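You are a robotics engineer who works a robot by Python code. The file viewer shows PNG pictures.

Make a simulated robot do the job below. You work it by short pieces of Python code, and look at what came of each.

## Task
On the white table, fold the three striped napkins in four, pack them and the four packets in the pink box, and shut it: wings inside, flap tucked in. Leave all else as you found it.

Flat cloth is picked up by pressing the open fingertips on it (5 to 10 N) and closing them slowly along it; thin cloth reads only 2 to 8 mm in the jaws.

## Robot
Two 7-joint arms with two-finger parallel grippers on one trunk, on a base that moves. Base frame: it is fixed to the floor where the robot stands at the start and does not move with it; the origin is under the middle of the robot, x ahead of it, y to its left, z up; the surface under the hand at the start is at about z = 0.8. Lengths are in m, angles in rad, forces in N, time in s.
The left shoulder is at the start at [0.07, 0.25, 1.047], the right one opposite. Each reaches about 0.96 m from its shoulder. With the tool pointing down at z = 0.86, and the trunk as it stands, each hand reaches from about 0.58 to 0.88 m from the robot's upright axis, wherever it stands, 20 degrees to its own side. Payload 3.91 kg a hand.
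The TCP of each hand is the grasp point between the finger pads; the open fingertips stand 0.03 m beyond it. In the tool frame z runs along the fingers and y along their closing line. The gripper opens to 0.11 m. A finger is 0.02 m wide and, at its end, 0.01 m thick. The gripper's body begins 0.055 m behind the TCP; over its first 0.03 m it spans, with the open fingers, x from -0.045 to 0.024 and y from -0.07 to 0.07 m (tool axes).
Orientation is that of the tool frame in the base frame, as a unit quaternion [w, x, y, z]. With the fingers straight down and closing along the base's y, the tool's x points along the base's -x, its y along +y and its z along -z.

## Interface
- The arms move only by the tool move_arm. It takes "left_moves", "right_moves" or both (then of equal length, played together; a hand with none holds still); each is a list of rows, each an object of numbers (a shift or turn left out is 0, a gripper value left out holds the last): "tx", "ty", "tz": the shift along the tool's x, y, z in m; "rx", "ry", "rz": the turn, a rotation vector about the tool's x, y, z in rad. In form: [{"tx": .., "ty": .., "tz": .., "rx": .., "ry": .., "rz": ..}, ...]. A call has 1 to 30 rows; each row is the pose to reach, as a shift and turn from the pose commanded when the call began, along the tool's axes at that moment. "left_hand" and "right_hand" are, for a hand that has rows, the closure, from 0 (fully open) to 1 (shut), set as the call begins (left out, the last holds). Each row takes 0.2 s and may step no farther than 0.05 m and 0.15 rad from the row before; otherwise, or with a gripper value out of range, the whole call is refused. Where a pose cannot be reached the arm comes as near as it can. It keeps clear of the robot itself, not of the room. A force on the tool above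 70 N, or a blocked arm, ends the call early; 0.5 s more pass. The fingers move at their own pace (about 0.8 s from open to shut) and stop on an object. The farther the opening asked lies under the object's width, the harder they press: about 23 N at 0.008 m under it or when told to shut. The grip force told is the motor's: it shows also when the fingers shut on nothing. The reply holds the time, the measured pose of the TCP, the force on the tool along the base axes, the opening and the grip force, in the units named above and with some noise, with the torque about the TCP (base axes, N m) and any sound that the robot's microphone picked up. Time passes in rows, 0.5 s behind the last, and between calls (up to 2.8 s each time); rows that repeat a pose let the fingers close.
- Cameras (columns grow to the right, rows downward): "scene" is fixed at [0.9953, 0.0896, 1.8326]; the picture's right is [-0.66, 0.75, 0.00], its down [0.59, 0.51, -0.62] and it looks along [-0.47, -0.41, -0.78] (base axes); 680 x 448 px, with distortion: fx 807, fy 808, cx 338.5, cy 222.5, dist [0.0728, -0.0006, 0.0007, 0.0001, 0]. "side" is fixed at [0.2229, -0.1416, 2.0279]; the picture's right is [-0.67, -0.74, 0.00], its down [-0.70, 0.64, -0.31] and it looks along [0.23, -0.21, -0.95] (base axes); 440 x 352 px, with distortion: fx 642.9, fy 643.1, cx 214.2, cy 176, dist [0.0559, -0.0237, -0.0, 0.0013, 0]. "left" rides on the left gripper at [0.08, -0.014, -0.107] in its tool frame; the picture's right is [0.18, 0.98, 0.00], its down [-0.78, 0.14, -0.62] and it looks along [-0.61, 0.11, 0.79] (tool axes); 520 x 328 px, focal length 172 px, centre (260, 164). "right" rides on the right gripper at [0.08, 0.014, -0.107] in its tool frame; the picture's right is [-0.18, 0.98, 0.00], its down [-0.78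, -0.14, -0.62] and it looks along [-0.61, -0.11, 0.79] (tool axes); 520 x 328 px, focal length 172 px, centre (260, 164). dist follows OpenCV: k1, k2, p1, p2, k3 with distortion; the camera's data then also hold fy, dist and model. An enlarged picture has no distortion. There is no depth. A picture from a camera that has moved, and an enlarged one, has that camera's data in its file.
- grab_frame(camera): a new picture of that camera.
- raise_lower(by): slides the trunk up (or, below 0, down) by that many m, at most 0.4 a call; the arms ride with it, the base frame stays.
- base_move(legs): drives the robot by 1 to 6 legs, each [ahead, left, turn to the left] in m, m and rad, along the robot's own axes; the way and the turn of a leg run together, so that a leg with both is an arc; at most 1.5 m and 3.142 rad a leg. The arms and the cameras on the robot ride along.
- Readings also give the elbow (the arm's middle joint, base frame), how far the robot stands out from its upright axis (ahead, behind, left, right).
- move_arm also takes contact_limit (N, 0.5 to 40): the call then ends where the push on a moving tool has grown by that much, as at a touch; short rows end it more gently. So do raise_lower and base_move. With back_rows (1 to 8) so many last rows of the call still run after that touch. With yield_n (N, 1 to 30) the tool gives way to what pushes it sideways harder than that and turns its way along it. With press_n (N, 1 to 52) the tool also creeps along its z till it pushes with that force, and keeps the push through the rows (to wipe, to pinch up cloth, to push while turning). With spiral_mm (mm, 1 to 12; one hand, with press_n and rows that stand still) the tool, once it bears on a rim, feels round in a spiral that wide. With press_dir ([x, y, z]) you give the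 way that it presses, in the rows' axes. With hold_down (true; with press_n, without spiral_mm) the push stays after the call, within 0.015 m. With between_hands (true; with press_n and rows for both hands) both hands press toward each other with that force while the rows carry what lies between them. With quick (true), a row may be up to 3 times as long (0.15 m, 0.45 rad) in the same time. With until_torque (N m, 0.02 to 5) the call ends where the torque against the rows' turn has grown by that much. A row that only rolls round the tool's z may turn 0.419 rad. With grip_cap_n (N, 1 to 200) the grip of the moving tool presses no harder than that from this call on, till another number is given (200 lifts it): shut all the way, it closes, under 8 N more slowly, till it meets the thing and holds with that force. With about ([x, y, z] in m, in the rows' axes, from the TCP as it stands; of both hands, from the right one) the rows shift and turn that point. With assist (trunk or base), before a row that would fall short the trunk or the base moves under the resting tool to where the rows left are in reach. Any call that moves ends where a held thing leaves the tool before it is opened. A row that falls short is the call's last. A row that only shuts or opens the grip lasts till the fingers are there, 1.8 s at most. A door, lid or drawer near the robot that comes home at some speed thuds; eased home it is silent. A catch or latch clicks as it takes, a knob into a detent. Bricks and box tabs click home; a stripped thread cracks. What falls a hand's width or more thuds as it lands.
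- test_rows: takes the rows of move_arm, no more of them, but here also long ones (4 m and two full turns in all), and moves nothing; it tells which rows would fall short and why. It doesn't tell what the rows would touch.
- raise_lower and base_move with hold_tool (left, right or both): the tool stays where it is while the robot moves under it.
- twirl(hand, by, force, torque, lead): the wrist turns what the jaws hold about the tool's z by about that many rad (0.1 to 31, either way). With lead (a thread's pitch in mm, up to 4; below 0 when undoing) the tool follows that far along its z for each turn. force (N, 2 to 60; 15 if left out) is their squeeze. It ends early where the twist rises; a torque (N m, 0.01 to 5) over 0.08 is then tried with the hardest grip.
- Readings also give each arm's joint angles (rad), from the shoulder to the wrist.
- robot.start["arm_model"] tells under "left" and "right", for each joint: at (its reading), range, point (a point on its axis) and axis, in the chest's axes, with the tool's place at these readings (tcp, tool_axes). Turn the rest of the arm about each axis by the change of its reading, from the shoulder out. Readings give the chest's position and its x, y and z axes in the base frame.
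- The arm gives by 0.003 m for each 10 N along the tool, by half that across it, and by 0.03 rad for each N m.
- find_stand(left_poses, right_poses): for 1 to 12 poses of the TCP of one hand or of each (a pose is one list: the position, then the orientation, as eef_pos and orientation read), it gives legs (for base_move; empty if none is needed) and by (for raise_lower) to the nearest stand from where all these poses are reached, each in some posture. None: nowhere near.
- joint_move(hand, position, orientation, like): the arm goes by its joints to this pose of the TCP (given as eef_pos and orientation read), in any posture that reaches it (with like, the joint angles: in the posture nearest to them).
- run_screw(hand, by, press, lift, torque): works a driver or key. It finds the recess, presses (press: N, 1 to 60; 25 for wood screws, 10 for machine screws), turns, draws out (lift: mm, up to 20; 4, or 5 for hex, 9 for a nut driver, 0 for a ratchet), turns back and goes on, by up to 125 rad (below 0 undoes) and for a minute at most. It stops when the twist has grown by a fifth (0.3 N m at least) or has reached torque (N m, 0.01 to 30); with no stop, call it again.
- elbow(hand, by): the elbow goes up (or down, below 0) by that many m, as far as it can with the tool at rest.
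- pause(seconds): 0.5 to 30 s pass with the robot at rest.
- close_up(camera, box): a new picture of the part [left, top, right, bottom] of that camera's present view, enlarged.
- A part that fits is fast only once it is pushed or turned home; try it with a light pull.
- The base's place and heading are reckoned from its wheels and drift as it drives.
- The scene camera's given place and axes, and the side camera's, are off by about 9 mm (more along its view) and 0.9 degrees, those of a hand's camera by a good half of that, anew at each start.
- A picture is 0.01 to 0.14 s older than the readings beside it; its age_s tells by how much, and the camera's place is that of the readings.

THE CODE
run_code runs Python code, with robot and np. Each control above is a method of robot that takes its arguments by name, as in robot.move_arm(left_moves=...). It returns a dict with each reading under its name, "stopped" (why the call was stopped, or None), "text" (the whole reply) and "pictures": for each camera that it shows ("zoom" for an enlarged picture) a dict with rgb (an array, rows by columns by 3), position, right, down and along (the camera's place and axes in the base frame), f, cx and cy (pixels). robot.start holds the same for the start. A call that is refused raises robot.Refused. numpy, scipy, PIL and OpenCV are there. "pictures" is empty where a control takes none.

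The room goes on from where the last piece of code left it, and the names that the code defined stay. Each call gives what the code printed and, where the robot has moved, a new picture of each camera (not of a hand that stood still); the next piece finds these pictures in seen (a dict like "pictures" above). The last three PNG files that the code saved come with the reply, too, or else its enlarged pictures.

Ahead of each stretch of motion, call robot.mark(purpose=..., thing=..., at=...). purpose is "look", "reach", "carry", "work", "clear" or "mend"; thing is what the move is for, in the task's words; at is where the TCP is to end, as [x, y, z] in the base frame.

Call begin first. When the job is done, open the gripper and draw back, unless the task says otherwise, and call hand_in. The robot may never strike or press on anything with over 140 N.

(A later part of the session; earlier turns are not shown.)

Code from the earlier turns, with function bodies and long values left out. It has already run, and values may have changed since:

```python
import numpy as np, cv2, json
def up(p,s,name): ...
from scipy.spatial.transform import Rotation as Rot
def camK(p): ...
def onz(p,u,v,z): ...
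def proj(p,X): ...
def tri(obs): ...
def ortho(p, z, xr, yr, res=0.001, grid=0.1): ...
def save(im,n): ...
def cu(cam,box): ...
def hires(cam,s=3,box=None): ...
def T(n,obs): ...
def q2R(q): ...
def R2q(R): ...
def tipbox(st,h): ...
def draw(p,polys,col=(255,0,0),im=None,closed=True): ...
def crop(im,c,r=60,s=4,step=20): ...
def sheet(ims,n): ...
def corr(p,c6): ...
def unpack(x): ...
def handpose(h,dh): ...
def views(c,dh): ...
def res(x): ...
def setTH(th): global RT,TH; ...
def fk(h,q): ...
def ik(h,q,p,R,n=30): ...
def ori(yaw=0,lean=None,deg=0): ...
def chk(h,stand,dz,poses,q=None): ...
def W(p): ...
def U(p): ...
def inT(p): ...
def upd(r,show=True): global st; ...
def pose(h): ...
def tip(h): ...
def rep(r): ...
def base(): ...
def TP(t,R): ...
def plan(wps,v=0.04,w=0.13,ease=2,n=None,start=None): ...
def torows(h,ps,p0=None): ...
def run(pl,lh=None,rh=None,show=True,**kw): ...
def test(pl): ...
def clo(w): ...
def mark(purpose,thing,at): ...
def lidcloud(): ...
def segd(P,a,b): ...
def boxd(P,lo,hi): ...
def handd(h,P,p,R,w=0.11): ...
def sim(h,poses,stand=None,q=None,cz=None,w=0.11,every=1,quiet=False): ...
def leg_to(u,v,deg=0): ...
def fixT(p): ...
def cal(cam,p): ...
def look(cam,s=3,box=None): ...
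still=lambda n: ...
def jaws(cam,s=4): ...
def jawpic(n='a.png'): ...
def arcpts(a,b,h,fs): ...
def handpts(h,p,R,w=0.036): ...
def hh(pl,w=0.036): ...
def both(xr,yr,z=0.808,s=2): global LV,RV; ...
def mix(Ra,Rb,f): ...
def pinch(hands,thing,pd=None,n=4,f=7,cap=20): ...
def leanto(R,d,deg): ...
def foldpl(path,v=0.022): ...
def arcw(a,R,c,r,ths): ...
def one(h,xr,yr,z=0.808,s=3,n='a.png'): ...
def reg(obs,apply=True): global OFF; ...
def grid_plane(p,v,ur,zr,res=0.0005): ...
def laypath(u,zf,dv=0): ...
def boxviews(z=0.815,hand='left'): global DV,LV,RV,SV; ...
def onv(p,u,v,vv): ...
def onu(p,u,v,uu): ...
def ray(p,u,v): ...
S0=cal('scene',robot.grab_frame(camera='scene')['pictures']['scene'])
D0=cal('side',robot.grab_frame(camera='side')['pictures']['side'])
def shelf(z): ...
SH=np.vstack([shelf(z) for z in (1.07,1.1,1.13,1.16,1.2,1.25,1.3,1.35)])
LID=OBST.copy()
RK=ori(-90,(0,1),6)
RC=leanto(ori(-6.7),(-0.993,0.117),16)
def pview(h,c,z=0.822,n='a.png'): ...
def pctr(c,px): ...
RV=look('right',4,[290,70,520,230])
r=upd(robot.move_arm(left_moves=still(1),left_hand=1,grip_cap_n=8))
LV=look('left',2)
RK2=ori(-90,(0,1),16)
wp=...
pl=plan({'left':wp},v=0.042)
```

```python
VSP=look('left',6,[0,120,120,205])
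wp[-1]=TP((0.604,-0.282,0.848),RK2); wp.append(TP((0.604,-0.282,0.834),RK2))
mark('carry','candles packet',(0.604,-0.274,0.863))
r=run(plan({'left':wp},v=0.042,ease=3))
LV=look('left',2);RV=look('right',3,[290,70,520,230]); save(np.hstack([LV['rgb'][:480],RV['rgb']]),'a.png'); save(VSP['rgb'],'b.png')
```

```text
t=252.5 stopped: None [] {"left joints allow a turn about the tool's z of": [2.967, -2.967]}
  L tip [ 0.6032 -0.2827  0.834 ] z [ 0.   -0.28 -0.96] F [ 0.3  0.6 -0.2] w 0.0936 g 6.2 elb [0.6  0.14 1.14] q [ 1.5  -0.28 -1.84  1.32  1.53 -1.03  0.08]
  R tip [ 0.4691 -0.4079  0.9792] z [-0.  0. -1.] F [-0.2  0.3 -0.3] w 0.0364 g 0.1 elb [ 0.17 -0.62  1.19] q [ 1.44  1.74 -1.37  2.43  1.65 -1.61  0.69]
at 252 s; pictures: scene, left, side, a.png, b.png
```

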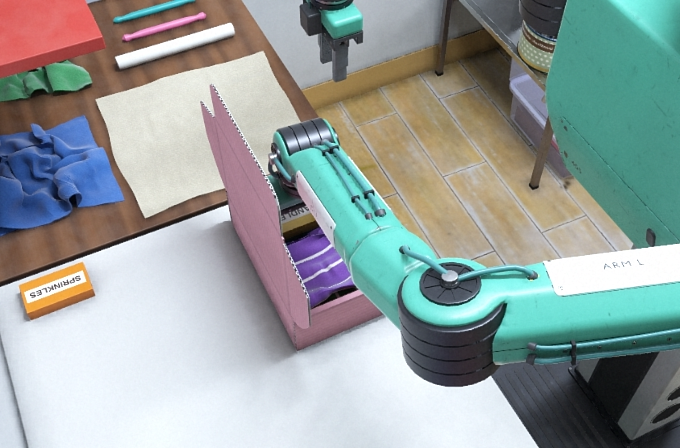

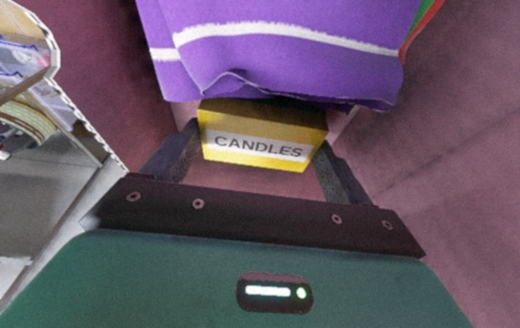

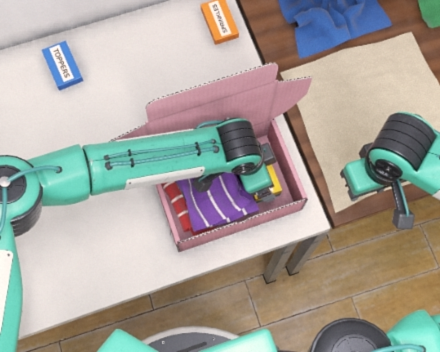

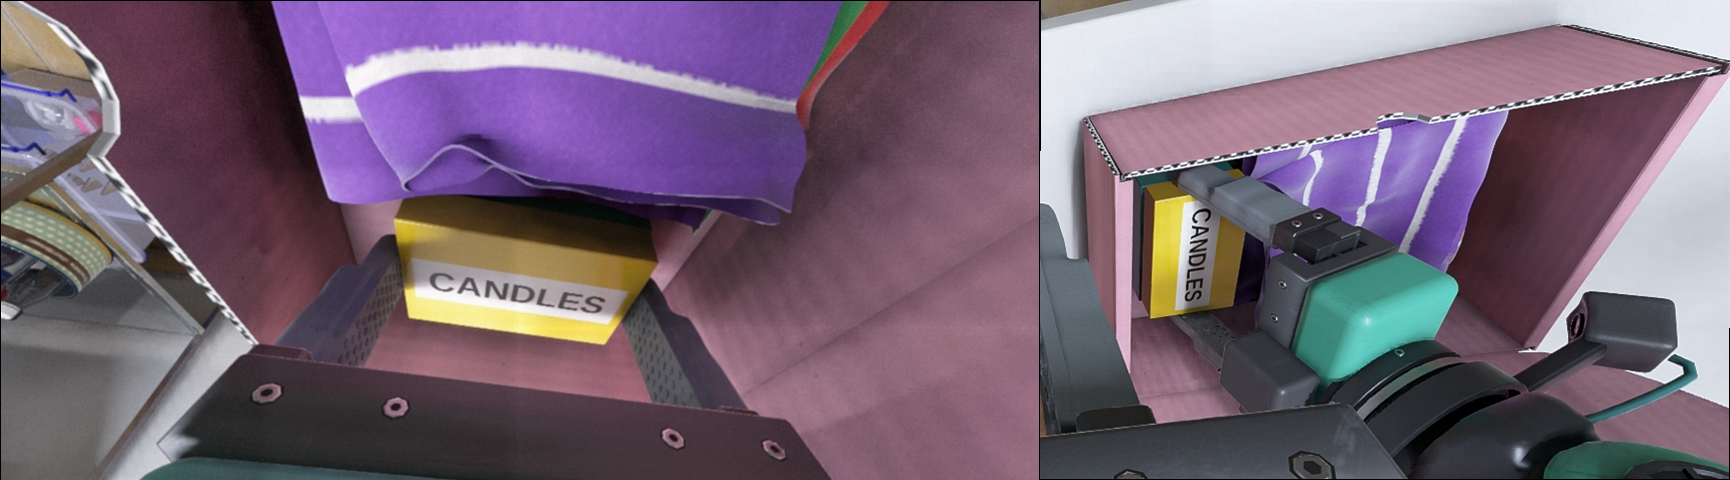

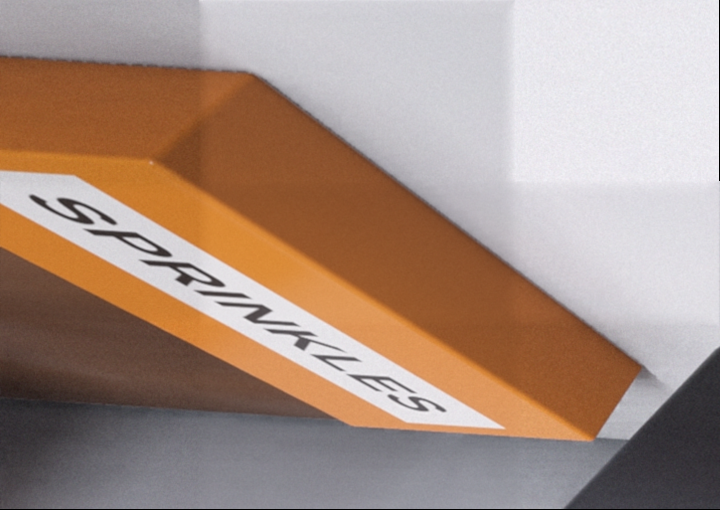

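```python
mark('clear','candles packet',(0.60,-0.26,0.945))
upd(robot.move_arm(left_moves=still(1),left_hand=float(clo(0.103)),grip_cap_n=200),False)
print('sprinkles',[onz(VSP,*c,0.803).round(3) for c in [(252,72),(641,368)]],[onz(VSP,*c,0.822).round(3) for c in [(153,162),(594,440),(355,427)]])
RT_=leanto(ori(5.5),(-0.995,-0.096),20)
wp=[TP((0.603,-0.274,0.865),RK2),TP((0.597,-0.25,0.91),RK2),TP((0.585,-0.15,0.925),RK2),TP((0.585,0.02,0.925),RK2),TP((0.66,0.125,0.92),mix(RK2,RT_,.3)),TP((0.82,0.115,0.90),mix(RK2,RT_,.75)),TP((0.93,0.045,0.875),RT_),TP((0.961,0.024,0.856),RT_)]
pl=plan({'left':wp},v=0.045)
print(len(pl['left'])); sim('left',pl['left']+[TP((0.98,0.026,0.81),RT_)],w=0.103,every=2); test({'left':pl['left']+[TP((0.98,0.026,0.81),RT_)]})
```

```text
sprinkles [array([ 0.924, -0.297,  0.803]), array([ 1.017, -0.297,  0.803])] [array([ 0.924, -0.297,  0.822]), array([ 1.016, -0.296,  0.822]), array([ 1.018, -0.35 ,  0.822])]
24
l [ 0.604 -0.279  0.848] err 0.000 arm 0.040 hand 0.017 [ 1.5  -0.3  -1.82  1.3   1.55 -1.05  0.06] elb [0.6  0.14 1.15]
l [ 0.596 -0.246  0.912] err 0.000 arm 0.047 hand 0.025 [ 1.62 -0.2  -1.76  1.47  1.61 -1.1   0.12] elb [0.61 0.18 1.19]
l [ 0.585 -0.159  0.925] err 0.000 arm 0.060 hand 0.036 [ 1.66  0.01 -1.77  1.75  1.58 -1.09  0.19] elb [0.63 0.26 1.21]
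l [ 0.585 -0.07   0.925] err 0.000 arm 0.088 hand 0.036 [ 1.69  0.23 -1.8   1.96  1.56 -1.07  0.17] elb [0.62 0.35 1.22]
l [0.585 0.018 0.925] err 0.000 arm 0.140 hand 0.052 [ 1.7   0.47 -1.83  2.12  1.55 -1.06  0.09] elb [0.59 0.44 1.22]
l [0.613 0.089 0.923] err 0.000 arm 0.180 hand 0.110 [ 1.72  0.66 -1.87  2.18  1.48 -1.06  0.23] elb [0.56 0.51 1.22]
l [0.662 0.125 0.92 ] err 0.000 arm 0.192 hand 0.126 [ 1.72  0.73 -1.88  2.11  1.44 -1.06  0.36] elb [0.54 0.53 1.22]
l [0.711 0.124 0.915] err 0.000 arm 0.174 hand 0.101 [ 1.71  0.68 -1.88  2.    1.39 -1.07  0.58] elb [0.55 0.51 1.21]
l [0.767 0.121 0.908] err 0.000 arm 0.155 hand 0.091 [ 1.68  0.6  -1.88  1.84  1.36 -1.08  0.78] elb [0.57 0.49 1.21]
l [0.827 0.114 0.899] err 0.000 arm 0.142 hand 0.101 [ 1.65  0.49 -1.87  1.64  1.34 -1.11  0.95] elb [0.59 0.45 1.2 ]
l [0.894 0.071 0.886] err 0.000 arm 0.129 hand 0.081 [ 1.6   0.28 -1.86  1.32  1.36 -1.14  1.1 ] elb [0.62 0.37 1.18]
l [0.95  0.031 0.863] err 0.000 arm 0.133 hand 0.101 [ 1.53  0.07 -1.84  0.94  1.39 -1.15  1.07] elb [0.63 0.29 1.16]
l [0.98  0.026 0.81 ] err 0.000 arm 0.119 hand 0.132 [ 1.42 -0.05 -1.84  0.64  1.41 -1.07  0.91] elb [0.62 0.24 1.11]
25 rows; every row is in reach
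at 253 s; pictures: scene, left, side
```

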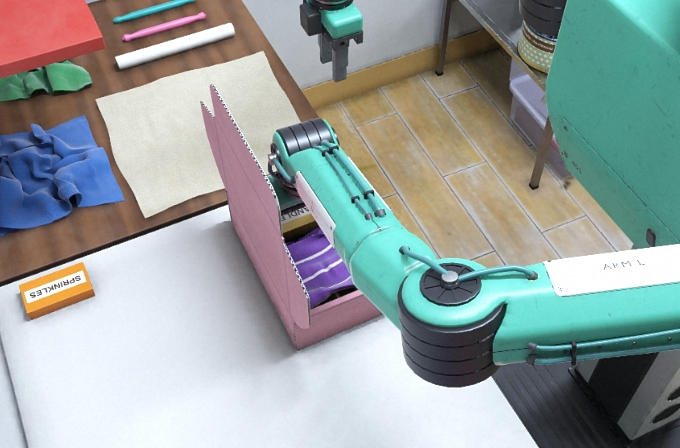

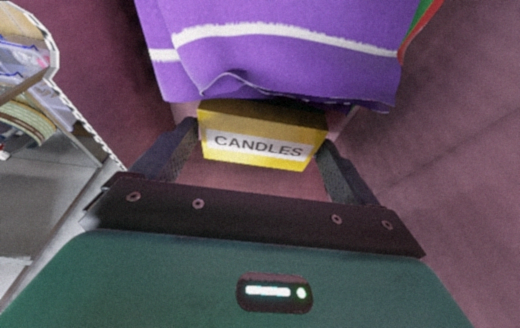

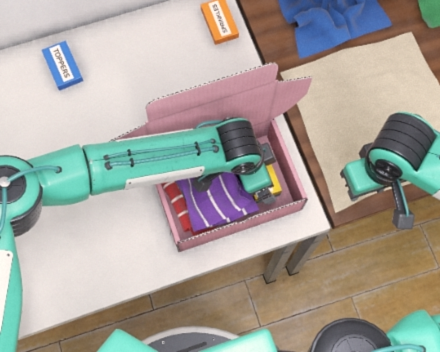

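```python
mark('reach','toppers packet',(0.97,0.025,0.838))
run(pl)
p=pview('left',(0.96,0.025))
RV=look('right',4,[290,70,520,230]);DV=look('side',4,[130,110,320,270]); save(np.hstack([DV['rgb'],RV['rgb']]),'b.png')
```

```text
t=258.4 stopped: None [] {"left joints allow a turn about the tool's z of": [4.014, -1.92]}
  L tip [0.9617 0.0224 0.855 ] z [ 0.34  0.03 -0.94] F [0.6 0.2 0.5] w 0.1024 g 0.1 elb [0.63 0.27 1.15] q [ 1.51  0.05 -1.82  0.87  1.38 -1.14  1.02]
  R tip [ 0.4691 -0.4076  0.9794] z [-0.  0. -1.] F [-0.1  0.1 -0.5] w 0.0364 g 0.0 elb [ 0.16 -0.62  1.19] q [ 1.44  1.75 -1.37  2.43  1.65 -1.61  0.68]
at 258 s; pictures: scene, left, side, a.png, b.png
```

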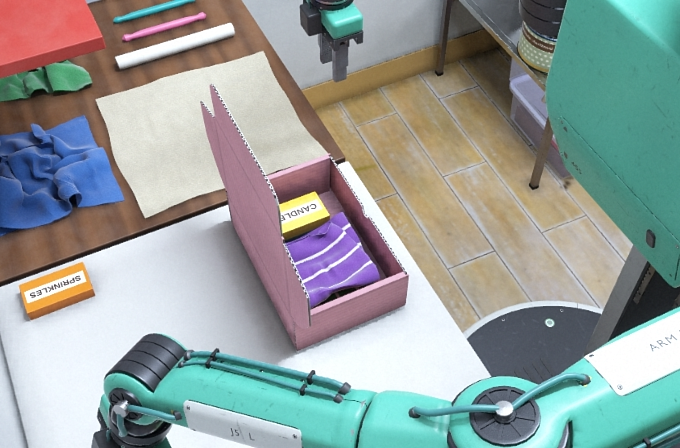

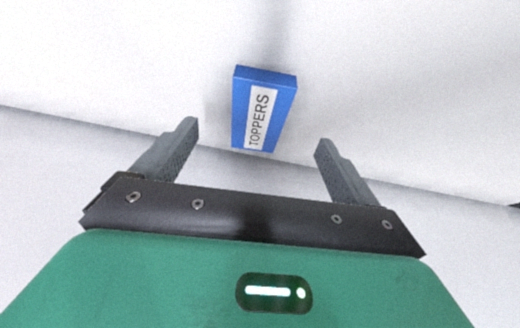

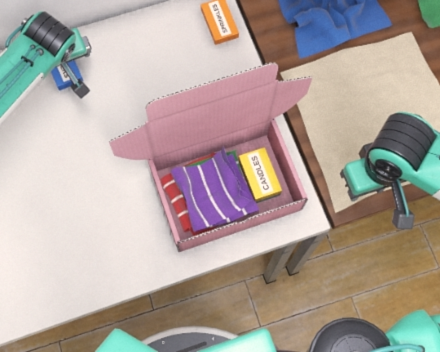

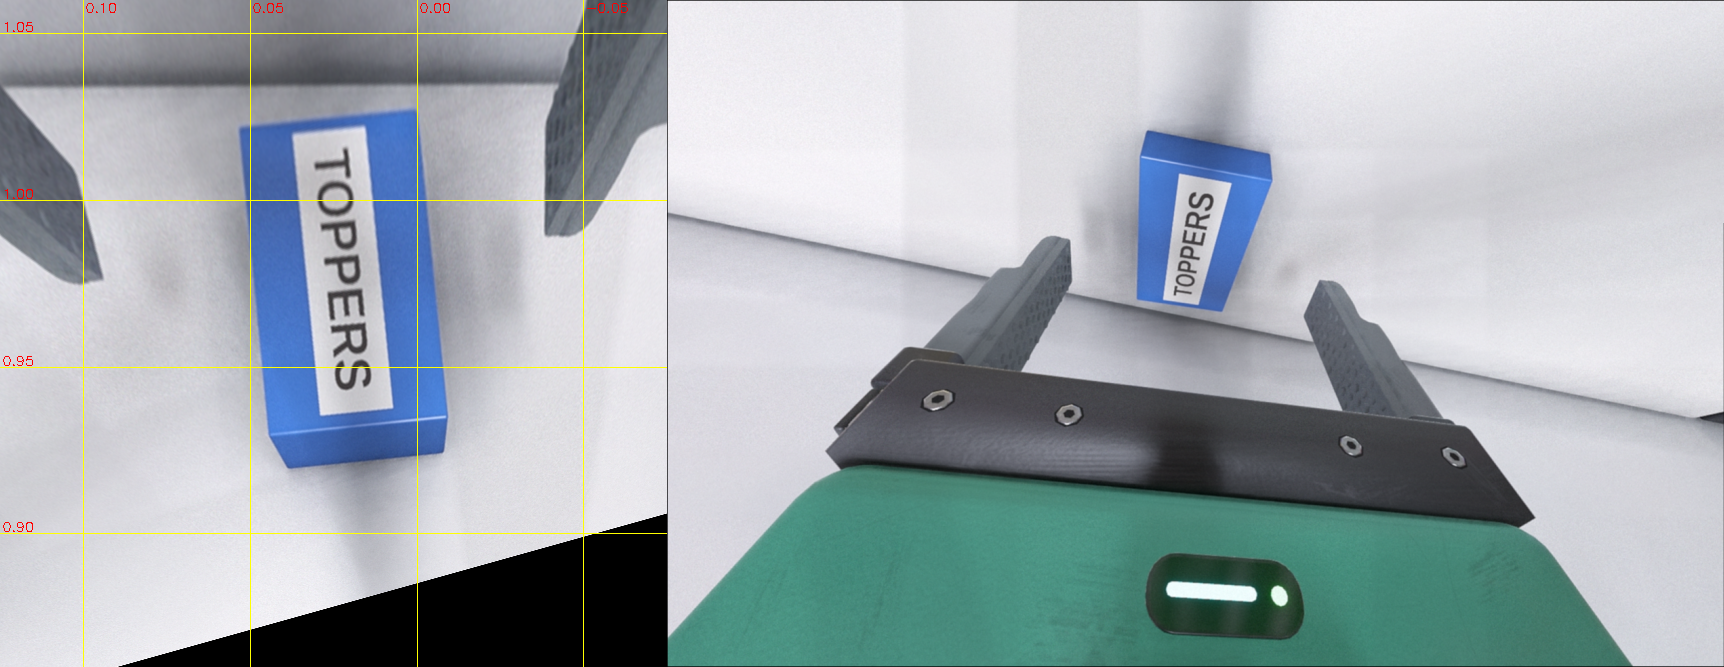

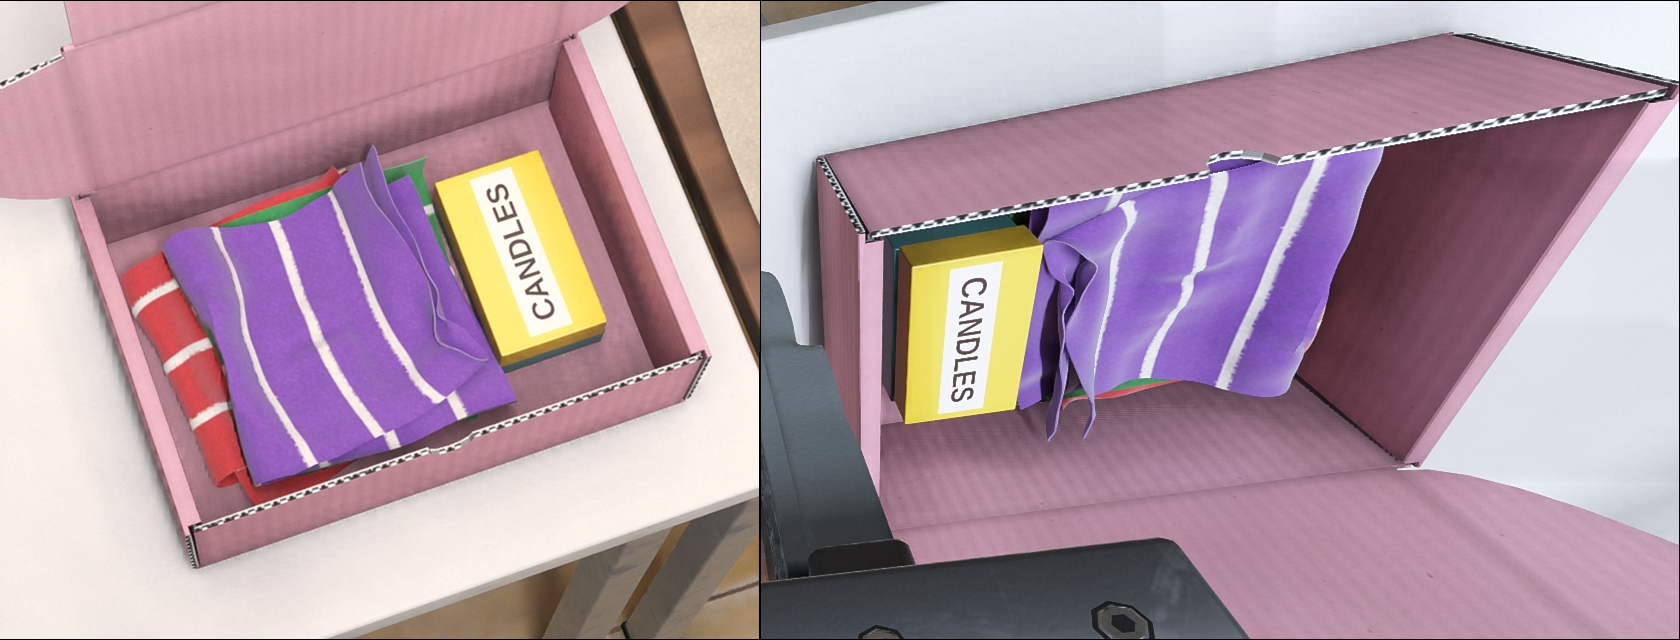

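```python
run(plan({'left':[TP((0.973,0.0222,0.831),RT_),TP((0.981,0.0226,0.810),RT_)]},v=0.025),lh=clo(0.072),show=False)
mark('work','toppers packet',(0.971,0.0216,0.838))
r=upd(robot.move_arm(left_moves=still(1),left_hand=1,grip_cap_n=8))
LV=look('left',2); save(LV['rgb'],'a.png')
RK3=ori(0,(-1,0),20)
wp=[TP((0.972,0.023,0.84),RT_),TP((0.93,0.045,0.88),RT_),TP((0.82,0.11,0.905),RT_),TP((0.68,0.11,0.925),RK3),TP((0.595,0.02,0.93),RK3),TP((0.60,-0.13,0.92),RK3),TP((0.61,-0.168,0.885),RK3),TP((0.612,-0.168,0.858),RK3),TP((0.612,-0.168,0.844),RK3)]
pl=plan({'left':wp},v=0.042,ease=3)
print(len(pl['left'])); sim('left',pl['left'],w=0.06,every=2); test(pl)
print(hh({'left':pl['left'],'right':[pose('right')]*len(pl['left'])}).min())
```

```text
t=261.6 stopped: None [] {'left_mean force': [0.55, 0.19, 0.51], 'right_mean force': [-0.14, 0.08, -0.55], "left joints allow a turn about the tool's z of": [3.84, -2.094]}
  L tip [0.9819 0.0222 0.8098] z [ 0.34  0.04 -0.94] F [0.3 0.3 0.5] w 0.054 g 6.8 elb [0.62 0.24 1.11] q [ 1.42 -0.03 -1.8   0.66  1.36 -1.08  0.92]
  R tip [ 0.4692 -0.4078  0.9793] z [-0.  0. -1.] F [-0.1  0.1 -0.7] w 0.0364 g 0.1 elb [ 0.16 -0.62  1.19] q [ 1.44  1.75 -1.37  2.43  1.65 -1.61  0.68]
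21
l [0.98  0.022 0.82 ] err 0.000 arm 0.119 hand 0.129 [ 1.42 -0.05 -1.8   0.65  1.37 -1.1   0.92] elb [0.62 0.24 1.11]
l [0.954 0.031 0.863] err 0.000 arm 0.134 hand 0.105 [ 1.51  0.07 -1.8   0.91  1.36 -1.16  1.05] elb [0.63 0.28 1.15]
l [0.891 0.074 0.892] err 0.000 arm 0.125 hand 0.069 [ 1.6   0.28 -1.82  1.33  1.32 -1.21  1.25] elb [0.62 0.37 1.18]
l [0.819 0.11  0.905] err 0.000 arm 0.117 hand 0.079 [ 1.65  0.45 -1.85  1.66  1.27 -1.25  1.41] elb [0.6  0.43 1.2 ]
l [0.737 0.11  0.918] err 0.000 arm 0.123 hand 0.061 [ 1.69  0.52 -1.85  1.94  1.23 -1.31  1.55] elb [0.59 0.46 1.21]
l [0.656 0.103 0.927] err 0.000 arm 0.155 hand 0.067 [ 1.71  0.53 -1.85  2.16  1.2  -1.37  1.71] elb [0.58 0.46 1.22]
l [0.6   0.042 0.93 ] err 0.000 arm 0.165 hand 0.084 [ 1.7   0.34 -1.81  2.21  1.22 -1.46  1.92] elb [0.61 0.39 1.22]
l [ 0.596 -0.04   0.928] err 0.000 arm 0.132 hand 0.044 [ 1.67  0.12 -1.78  2.04  1.25 -1.48  1.97] elb [0.63 0.31 1.21]
l [ 0.599 -0.123  0.921] err 0.000 arm 0.107 hand 0.037 [ 1.65 -0.08 -1.76  1.82  1.27 -1.49  1.95] elb [0.62 0.23 1.2 ]
l [ 0.611 -0.168  0.875] err 0.000 arm 0.086 hand 0.044 [ 1.57 -0.19 -1.82  1.65  1.22 -1.43  1.92] elb [0.62 0.18 1.17]
l [ 0.612 -0.168  0.844] err 0.000 arm 0.086 hand 0.035 [ 1.53 -0.2  -1.87  1.62  1.18 -1.4   1.93] elb [0.61 0.18 1.16]
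21 rows; every row is in reach
0.122
at 262 s; pictures: scene, left, side, a.png
```

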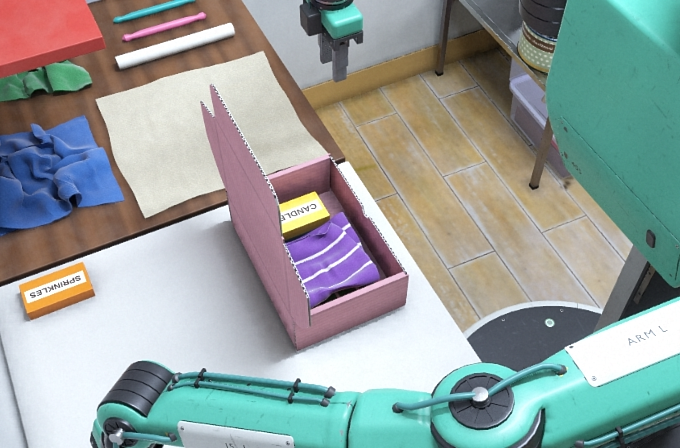

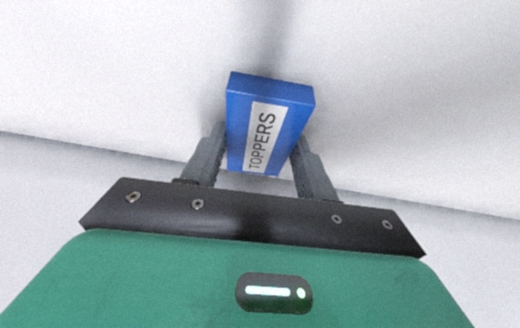

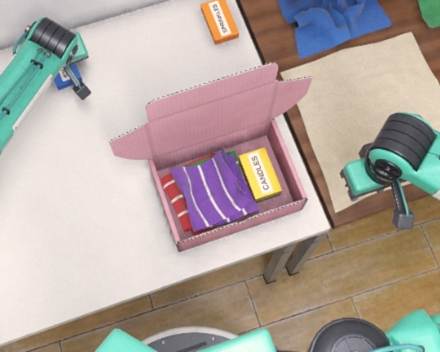

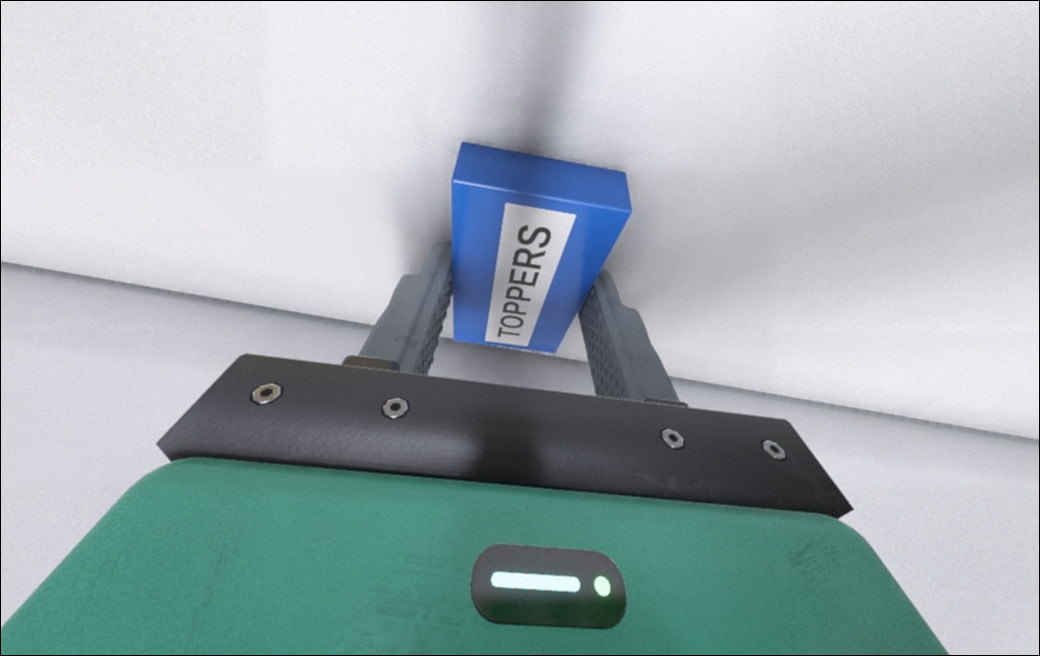

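```python
mark('carry','toppers packet',(0.602,-0.168,0.872))
r=run(pl)
LV=look('left',2);RV=look('right',3,[290,70,520,230]); save(np.hstack([LV['rgb'][:480],RV['rgb']]),'a.png')
```

```text
t=266.3 stopped: None [] {"left joints allow a turn about the tool's z of": [4.887, -1.745]}
  L tip [ 0.6115 -0.1687  0.8443] z [ 0.34  0.   -0.94] F [0.3 0.3 0.2] w 0.054 g 6.3 elb [0.62 0.18 1.16] q [ 1.56 -0.18 -1.88  1.66  1.18 -1.38  1.96]
  R tip [ 0.4691 -0.4079  0.9792] z [-0.  0. -1.] F [-0.   0.3 -0.2] w 0.0364 g 0.1 elb [ 0.16 -0.62  1.19] q [ 1.45  1.74 -1.37  2.43  1.65 -1.61  0.69]
at 266 s; pictures: scene, left, side, a.png
```

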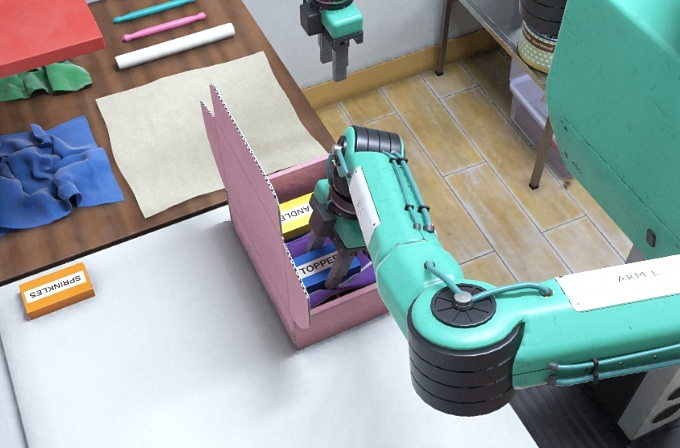

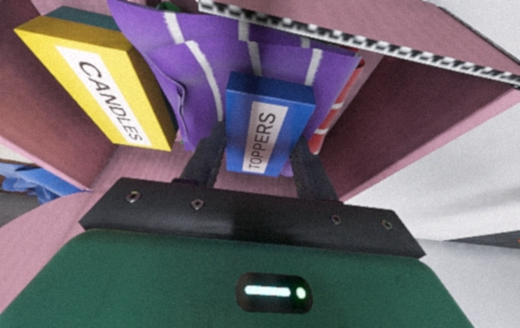

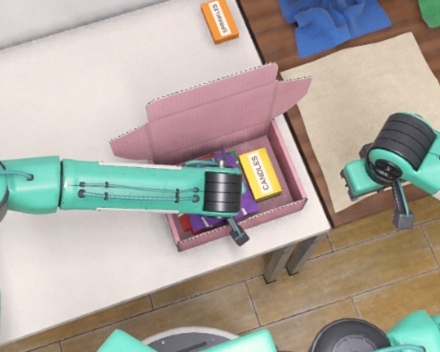

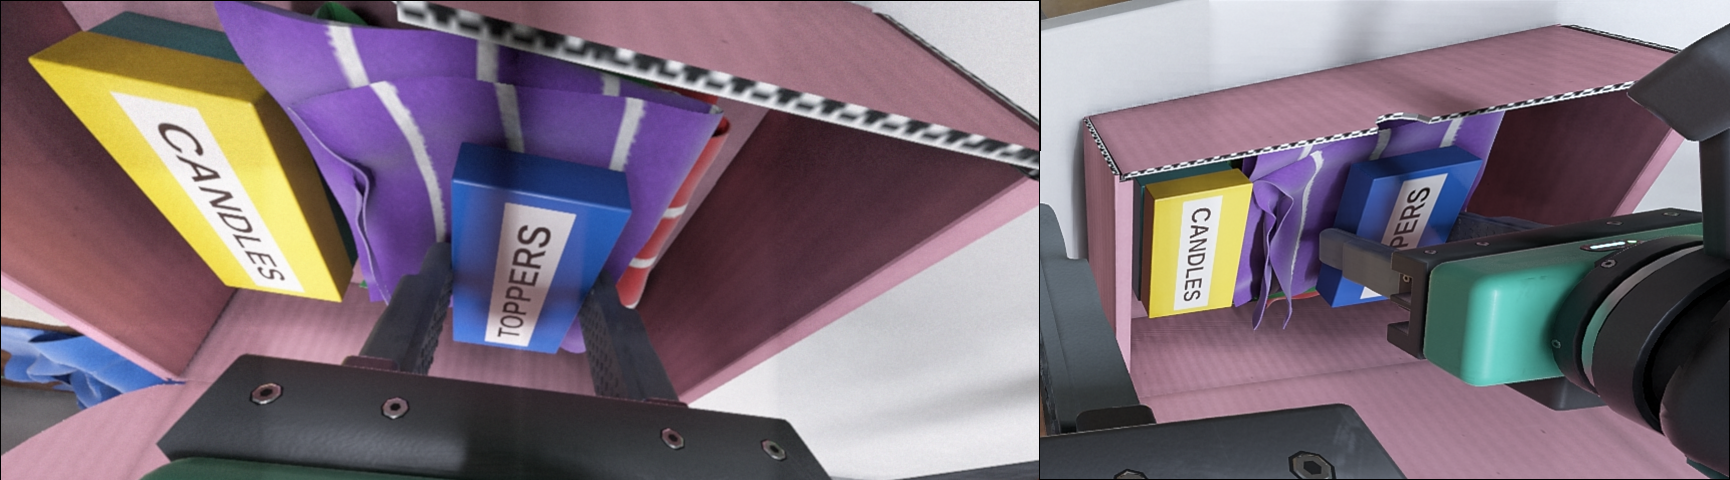

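```python
r=run(plan({'left':[TP((0.612,-0.168,0.836),RK3)]},v=0.02,ease=0))
mark('clear','toppers packet',(0.59,-0.15,0.95))
upd(robot.move_arm(left_moves=still(1),left_hand=float(clo(0.066)),grip_cap_n=200),False)
def ride(P,s0,s1):
    R0_=Rot.from_euler('z',s0[2],degrees=True).as_matrix();R1_=Rot.from_euler('z',s1[2],degrees=True).as_matrix()
    return (R1_@R0_.T@(P[0]-[s0[0],s0[1],0])+[s1[0],s1[1],0],R1_@R0_.T@P[1])
SA=(0.24,-0.02,-22); RS_=ori(0,(-1,0),20)
Pend=ride(TP((0.93,-0.10,0.885),RS_),SA,base()); print(Pend[0]+.03*Pend[1][:,2])
wp=[TP((0.606,-0.167,0.87),RK3),TP((0.598,-0.14,0.915),RK3),TP((0.592,0.01,0.925),RK3),TP((0.68,0.14,0.91),mix(RK3,Pend[1],.5)),Pend]
pl=plan({'left':wp},v=0.045)
qq=sim('left',pl['left'],w=0.066,every=3); test(pl)
b0=np.array(base())
for O in (LID,SH):
    OBST=O
    for f in (0.33,0.66,1):
        s=b0+(np.array(SA)-b0)*f; sim('left',[ride(Pend,b0,s)],stand=s,q=qq,w=0.066)
    sim('left',[TP((0.945,-0.28,0.865),RS_),TP((0.954,-0.323,0.853),RS_),TP((0.973,-0.323,0.81),RS_)],stand=SA,q=qq,w=0.072)
OBST=LID
print('right hand after',ride(pose('right'),b0,SA)[0])
LV=look('left',2);RV=look('right',3,[290,70,520,230]); save(np.hstack([LV['rgb'][:480],RV['rgb']]),'a.png')
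```

```text
t=266.9 stopped: None [] {"left joints allow a turn about the tool's z of": [4.887, -1.745]}
  L tip [ 0.6128 -0.1677  0.8361] z [ 0.34 -0.   -0.94] F [0.5 0.4 0.4] w 0.054 g 6.5 elb [0.62 0.18 1.16] q [ 1.54 -0.18 -1.89  1.65  1.17 -1.37  1.95]
  R tip [ 0.4693 -0.408   0.9792] z [-0.  0. -1.] F [-0.1  0.2 -0.5] w 0.0364 g 0.2 elb [ 0.17 -0.62  1.19] q [ 1.45  1.74 -1.37  2.43  1.65 -1.61  0.69]
[0.8234 0.2102 0.885 ]
l [ 0.61  -0.167  0.85 ] err 0.000 arm 0.087 hand 0.040 [ 1.56 -0.2  -1.87  1.63  1.2  -1.39  1.94] elb [0.61 0.18 1.17]
l [ 0.595 -0.1    0.92 ] err 0.000 arm 0.116 hand 0.037 [ 1.67 -0.03 -1.79  1.89  1.28 -1.46  1.98] elb [0.63 0.24 1.21]
l [0.595 0.03  0.925] err 0.000 arm 0.162 hand 0.073 [ 1.71  0.29 -1.84  2.19  1.23 -1.44  1.99] elb [0.62 0.37 1.23]
l [0.672 0.133 0.911] err 0.000 arm 0.150 hand 0.087 [ 1.72  0.56 -1.91  2.13  1.19 -1.36  1.82] elb [0.58 0.48 1.22]
l [0.782 0.198 0.892] err 0.000 arm 0.166 hand 0.140 [ 1.68  0.63 -1.93  1.83  1.22 -1.27  1.63] elb [0.56 0.5  1.21]
l [0.823 0.21  0.885] err 0.000 arm 0.179 hand 0.144 [ 1.66  0.6  -1.92  1.69  1.25 -1.25  1.57] elb [0.57 0.49 1.2 ]
15 rows; every row is in reach
l [0.869 0.109 0.885] err 0.000 arm 0.123 hand 0.071 [ 1.66  0.6  -1.92  1.69  1.25 -1.25  1.57] elb [0.65 0.41 1.2 ]
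l [0.904 0.006 0.885] err 0.000 arm 0.110 hand 0.053 [ 1.66  0.6  -1.92  1.69  1.25 -1.25  1.57] elb [0.73 0.34 1.2 ]
l [ 0.93  -0.1    0.885] err 0.000 arm 0.112 hand 0.076 [ 1.66  0.6  -1.92  1.69  1.25 -1.25  1.57] elb [0.8  0.25 1.2 ]
l [ 0.945 -0.28   0.865] err 0.000 arm 0.083 hand 0.091 [ 1.56  0.14 -1.87  1.16  1.33 -1.25  1.49] elb [0.78 0.07 1.17]
l [ 0.954 -0.323  0.853] err 0.000 arm 0.059 hand 0.100 [ 1.52  0.01 -1.86  0.94  1.35 -1.24  1.41] elb [0.77 0.02 1.15]
l [ 0.973 -0.323  0.81 ] err 0.000 arm 0.048 hand 0.119 [ 1.44 -0.04 -1.87  0.79  1.34 -1.17  1.33] elb [0.75 0.   1.12]
l [0.869 0.109 0.885] err 0.000 arm 0.282 hand 0.278 [ 1.66  0.6  -1.92  1.69  1.25 -1.25  1.57] elb [0.65 0.41 1.2 ]
l [0.904 0.006 0.885] err 0.000 arm 0.224 hand 0.220 [ 1.66  0.6  -1.92  1.69  1.25 -1.25  1.57] elb [0.73 0.34 1.2 ]
l [ 0.93  -0.1    0.885] err 0.000 arm 0.166 hand 0.162 [ 1.66  0.6  -1.92  1.69  1.25 -1.25  1.57] elb [0.8  0.25 1.2 ]
l [ 0.945 -0.28   0.865] err 0.000 arm 0.072 hand 0.068 [ 1.56  0.14 -1.87  1.16  1.33 -1.25  1.49] elb [0.78 0.07 1.17]
l [ 0.954 -0.323  0.853] err 0.000 arm 0.053 hand 0.049 [ 1.52  0.01 -1.86  0.94  1.35 -1.24  1.41] elb [0.77 0.02 1.15]
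l [ 0.973 -0.323  0.81 ] err 0.000 arm 0.090 hand 0.086 [ 1.44 -0.04 -1.87  0.79  1.34 -1.17  1.33] elb [0.75 0.   1.12]
right hand after [ 0.3763 -0.5485  1.0092]
at 268 s; pictures: scene, left, side, a.png
```

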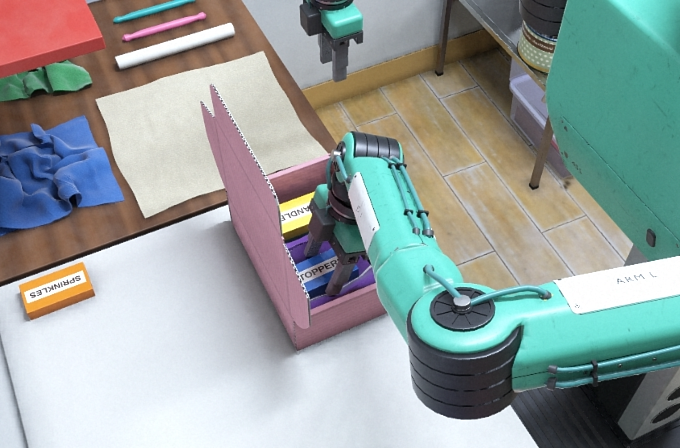

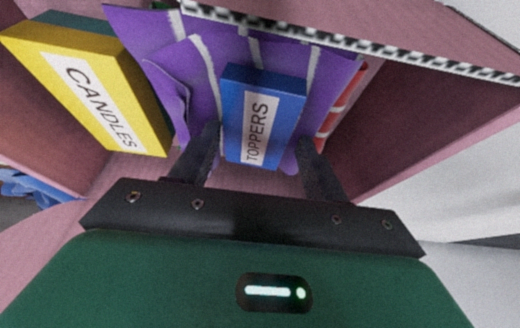

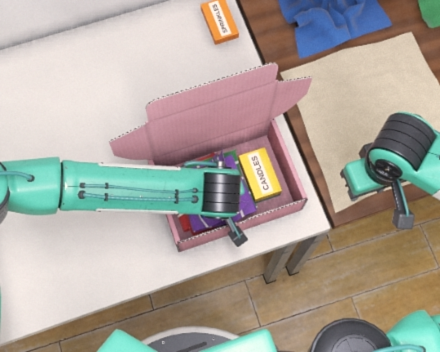

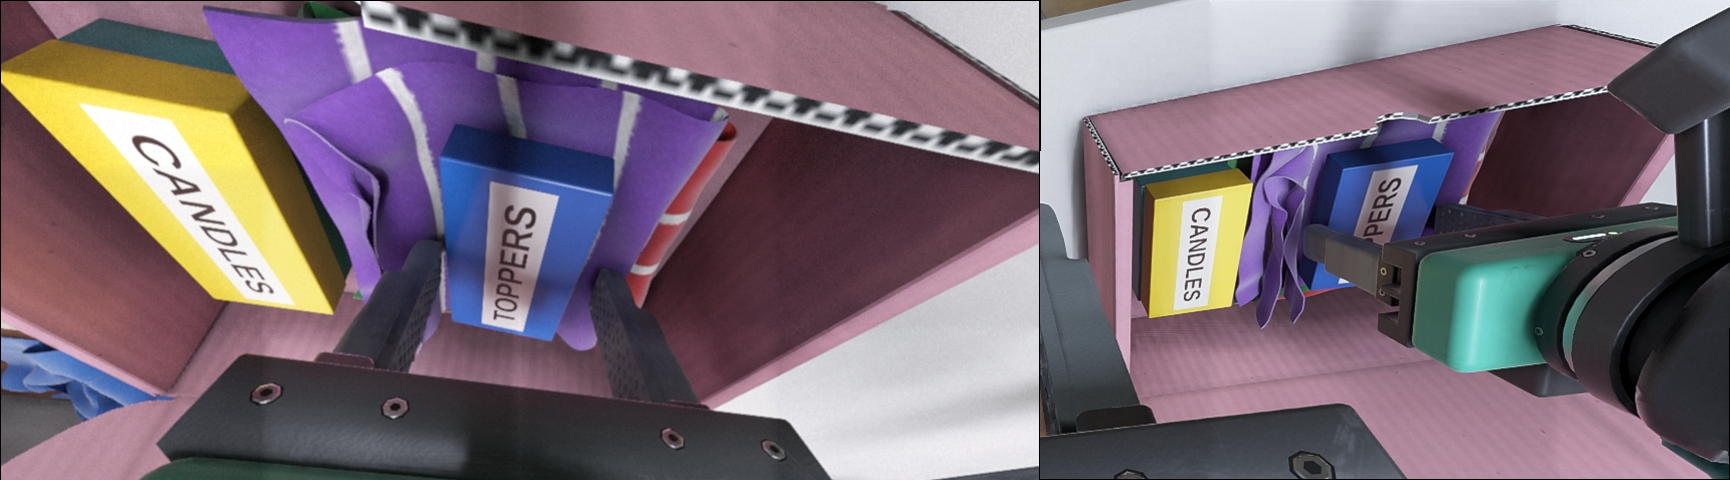

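```python
SA=(0.245,0.0,-26)
Pend=ride(TP((0.935,-0.10,0.885),RS_),SA,base()); print(Pend[0]+.03*Pend[1][:,2])
wp=[TP((0.606,-0.167,0.87),RK3),TP((0.598,-0.14,0.915),RK3),TP((0.592,0.01,0.925),RK3),TP((0.68,0.15,0.91),mix(RK3,Pend[1],.5)),Pend]
pl=plan({'left':wp},v=0.045)
mark('reach','sprinkles packet',(0.963,-0.323,0.838))
run(pl)
b0=np.array(base())
for O in (LID,SH):
    OBST=O
    for f in (0.33,0.66,1):
        s=b0+(np.array(SA)-b0)*f; sim('left',[ride(Pend,b0,s)],stand=s,w=0.066)
    sim('left',[TP((0.954,-0.323,0.853),RS_),TP((0.973,-0.323,0.81),RS_)],stand=SA,w=0.072)
OBST=LID
for z in (1.2,1.3,1.4): print(z,[onz(D0,*c,z).round(3) for c in [(115,331),(265,329)]])
for uu in (0.25,0.28,0.31): print(uu,[onu(S0,*c,uu).round(3) for c in [(563,165),(672,285)]])
RV=look('right',4,[290,70,520,230]);DV=look('side',4,[130,110,320,270]); save(np.hstack([DV['rgb'],RV['rgb']]),'b.png')
SV=look('scene',5,[200,60,430,360]); save(SV['rgb'],'a.png')
```

```text
[0.8181 0.2386 0.885 ]
t=271.4 stopped: None [] {"left joints allow a turn about the tool's z of": [4.538, -1.396]}
  L tip [0.8185 0.2381 0.886 ] z [ 0.31  0.14 -0.94] F [0.2 0.4 0.4] w 0.066 g 0.0 elb [0.55 0.5  1.2 ] q [ 1.68  0.67 -1.93  1.73  1.24 -1.25  1.61]
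  R tip [ 0.4691 -0.4076  0.9793] z [-0.  0. -1.] F [ 0.1  0.1 -0.6] w 0.0364 g 0.0 elb [ 0.16 -0.62  1.18] q [ 1.45  1.75 -1.37  2.43  1.65 -1.61  0.68]
l [0.871 0.128 0.885] err 0.000 arm 0.136 hand 0.086 [ 1.67  0.65 -1.94  1.72  1.25 -1.26  1.61] elb [0.65 0.43 1.2 ]
l [0.91  0.016 0.885] err 0.000 arm 0.116 hand 0.060 [ 1.67  0.65 -1.94  1.72  1.25 -1.26  1.61] elb [0.74 0.34 1.2 ]
l [ 0.935 -0.1    0.885] err 0.000 arm 0.118 hand 0.081 [ 1.67  0.65 -1.94  1.72  1.25 -1.26  1.61] elb [0.81 0.25 1.2 ]
l [ 0.954 -0.323  0.853] err 0.000 arm 0.072 hand 0.100 [ 1.53  0.07 -1.87  0.98  1.35 -1.25  1.46] elb [0.78 0.02 1.15]
l [ 0.973 -0.323  0.81 ] err 0.000 arm 0.064 hand 0.119 [ 1.46  0.03 -1.88  0.84  1.34 -1.18  1.39] elb [0.77 0.01 1.13]
l [0.871 0.128 0.885] err 0.000 arm 0.293 hand 0.289 [ 1.67  0.65 -1.94  1.72  1.25 -1.26  1.61] elb [0.65 0.43 1.2 ]
l [0.91  0.016 0.885] err 0.000 arm 0.229 hand 0.225 [ 1.67  0.65 -1.94  1.72  1.25 -1.26  1.61] elb [0.74 0.34 1.2 ]
l [ 0.935 -0.1    0.885] err 0.000 arm 0.166 hand 0.162 [ 1.67  0.65 -1.94  1.72  1.25 -1.26  1.61] elb [0.81 0.25 1.2 ]
l [ 0.954 -0.323  0.853] err 0.000 arm 0.053 hand 0.049 [ 1.53  0.07 -1.87  0.98  1.35 -1.25  1.46] elb [0.78 0.02 1.15]
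l [ 0.973 -0.323  0.81 ] err 0.000 arm 0.090 hand 0.086 [ 1.46  0.03 -1.88  0.84  1.34 -1.18  1.39] elb [0.77 0.01 1.13]
1.2 [array([0.367, 0.036, 1.2  ]), array([ 0.307, -0.141,  1.2  ])]
1.3 [array([0.354, 0.026, 1.3  ]), array([ 0.301, -0.131,  1.3  ])]
1.4 [array([0.341, 0.015, 1.4  ]), array([ 0.295, -0.12 ,  1.4  ])]
0.25 [array([ 0.25 , -0.114,  0.941]), array([0.25 , 0.117, 0.943])]
0.28 [array([ 0.28 , -0.086,  0.983]), array([0.28 , 0.134, 0.984])]
0.31 [array([ 0.31 , -0.059,  1.024]), array([0.31 , 0.15 , 1.026])]
at 271 s; pictures: scene, left, side, b.png, a.png
```

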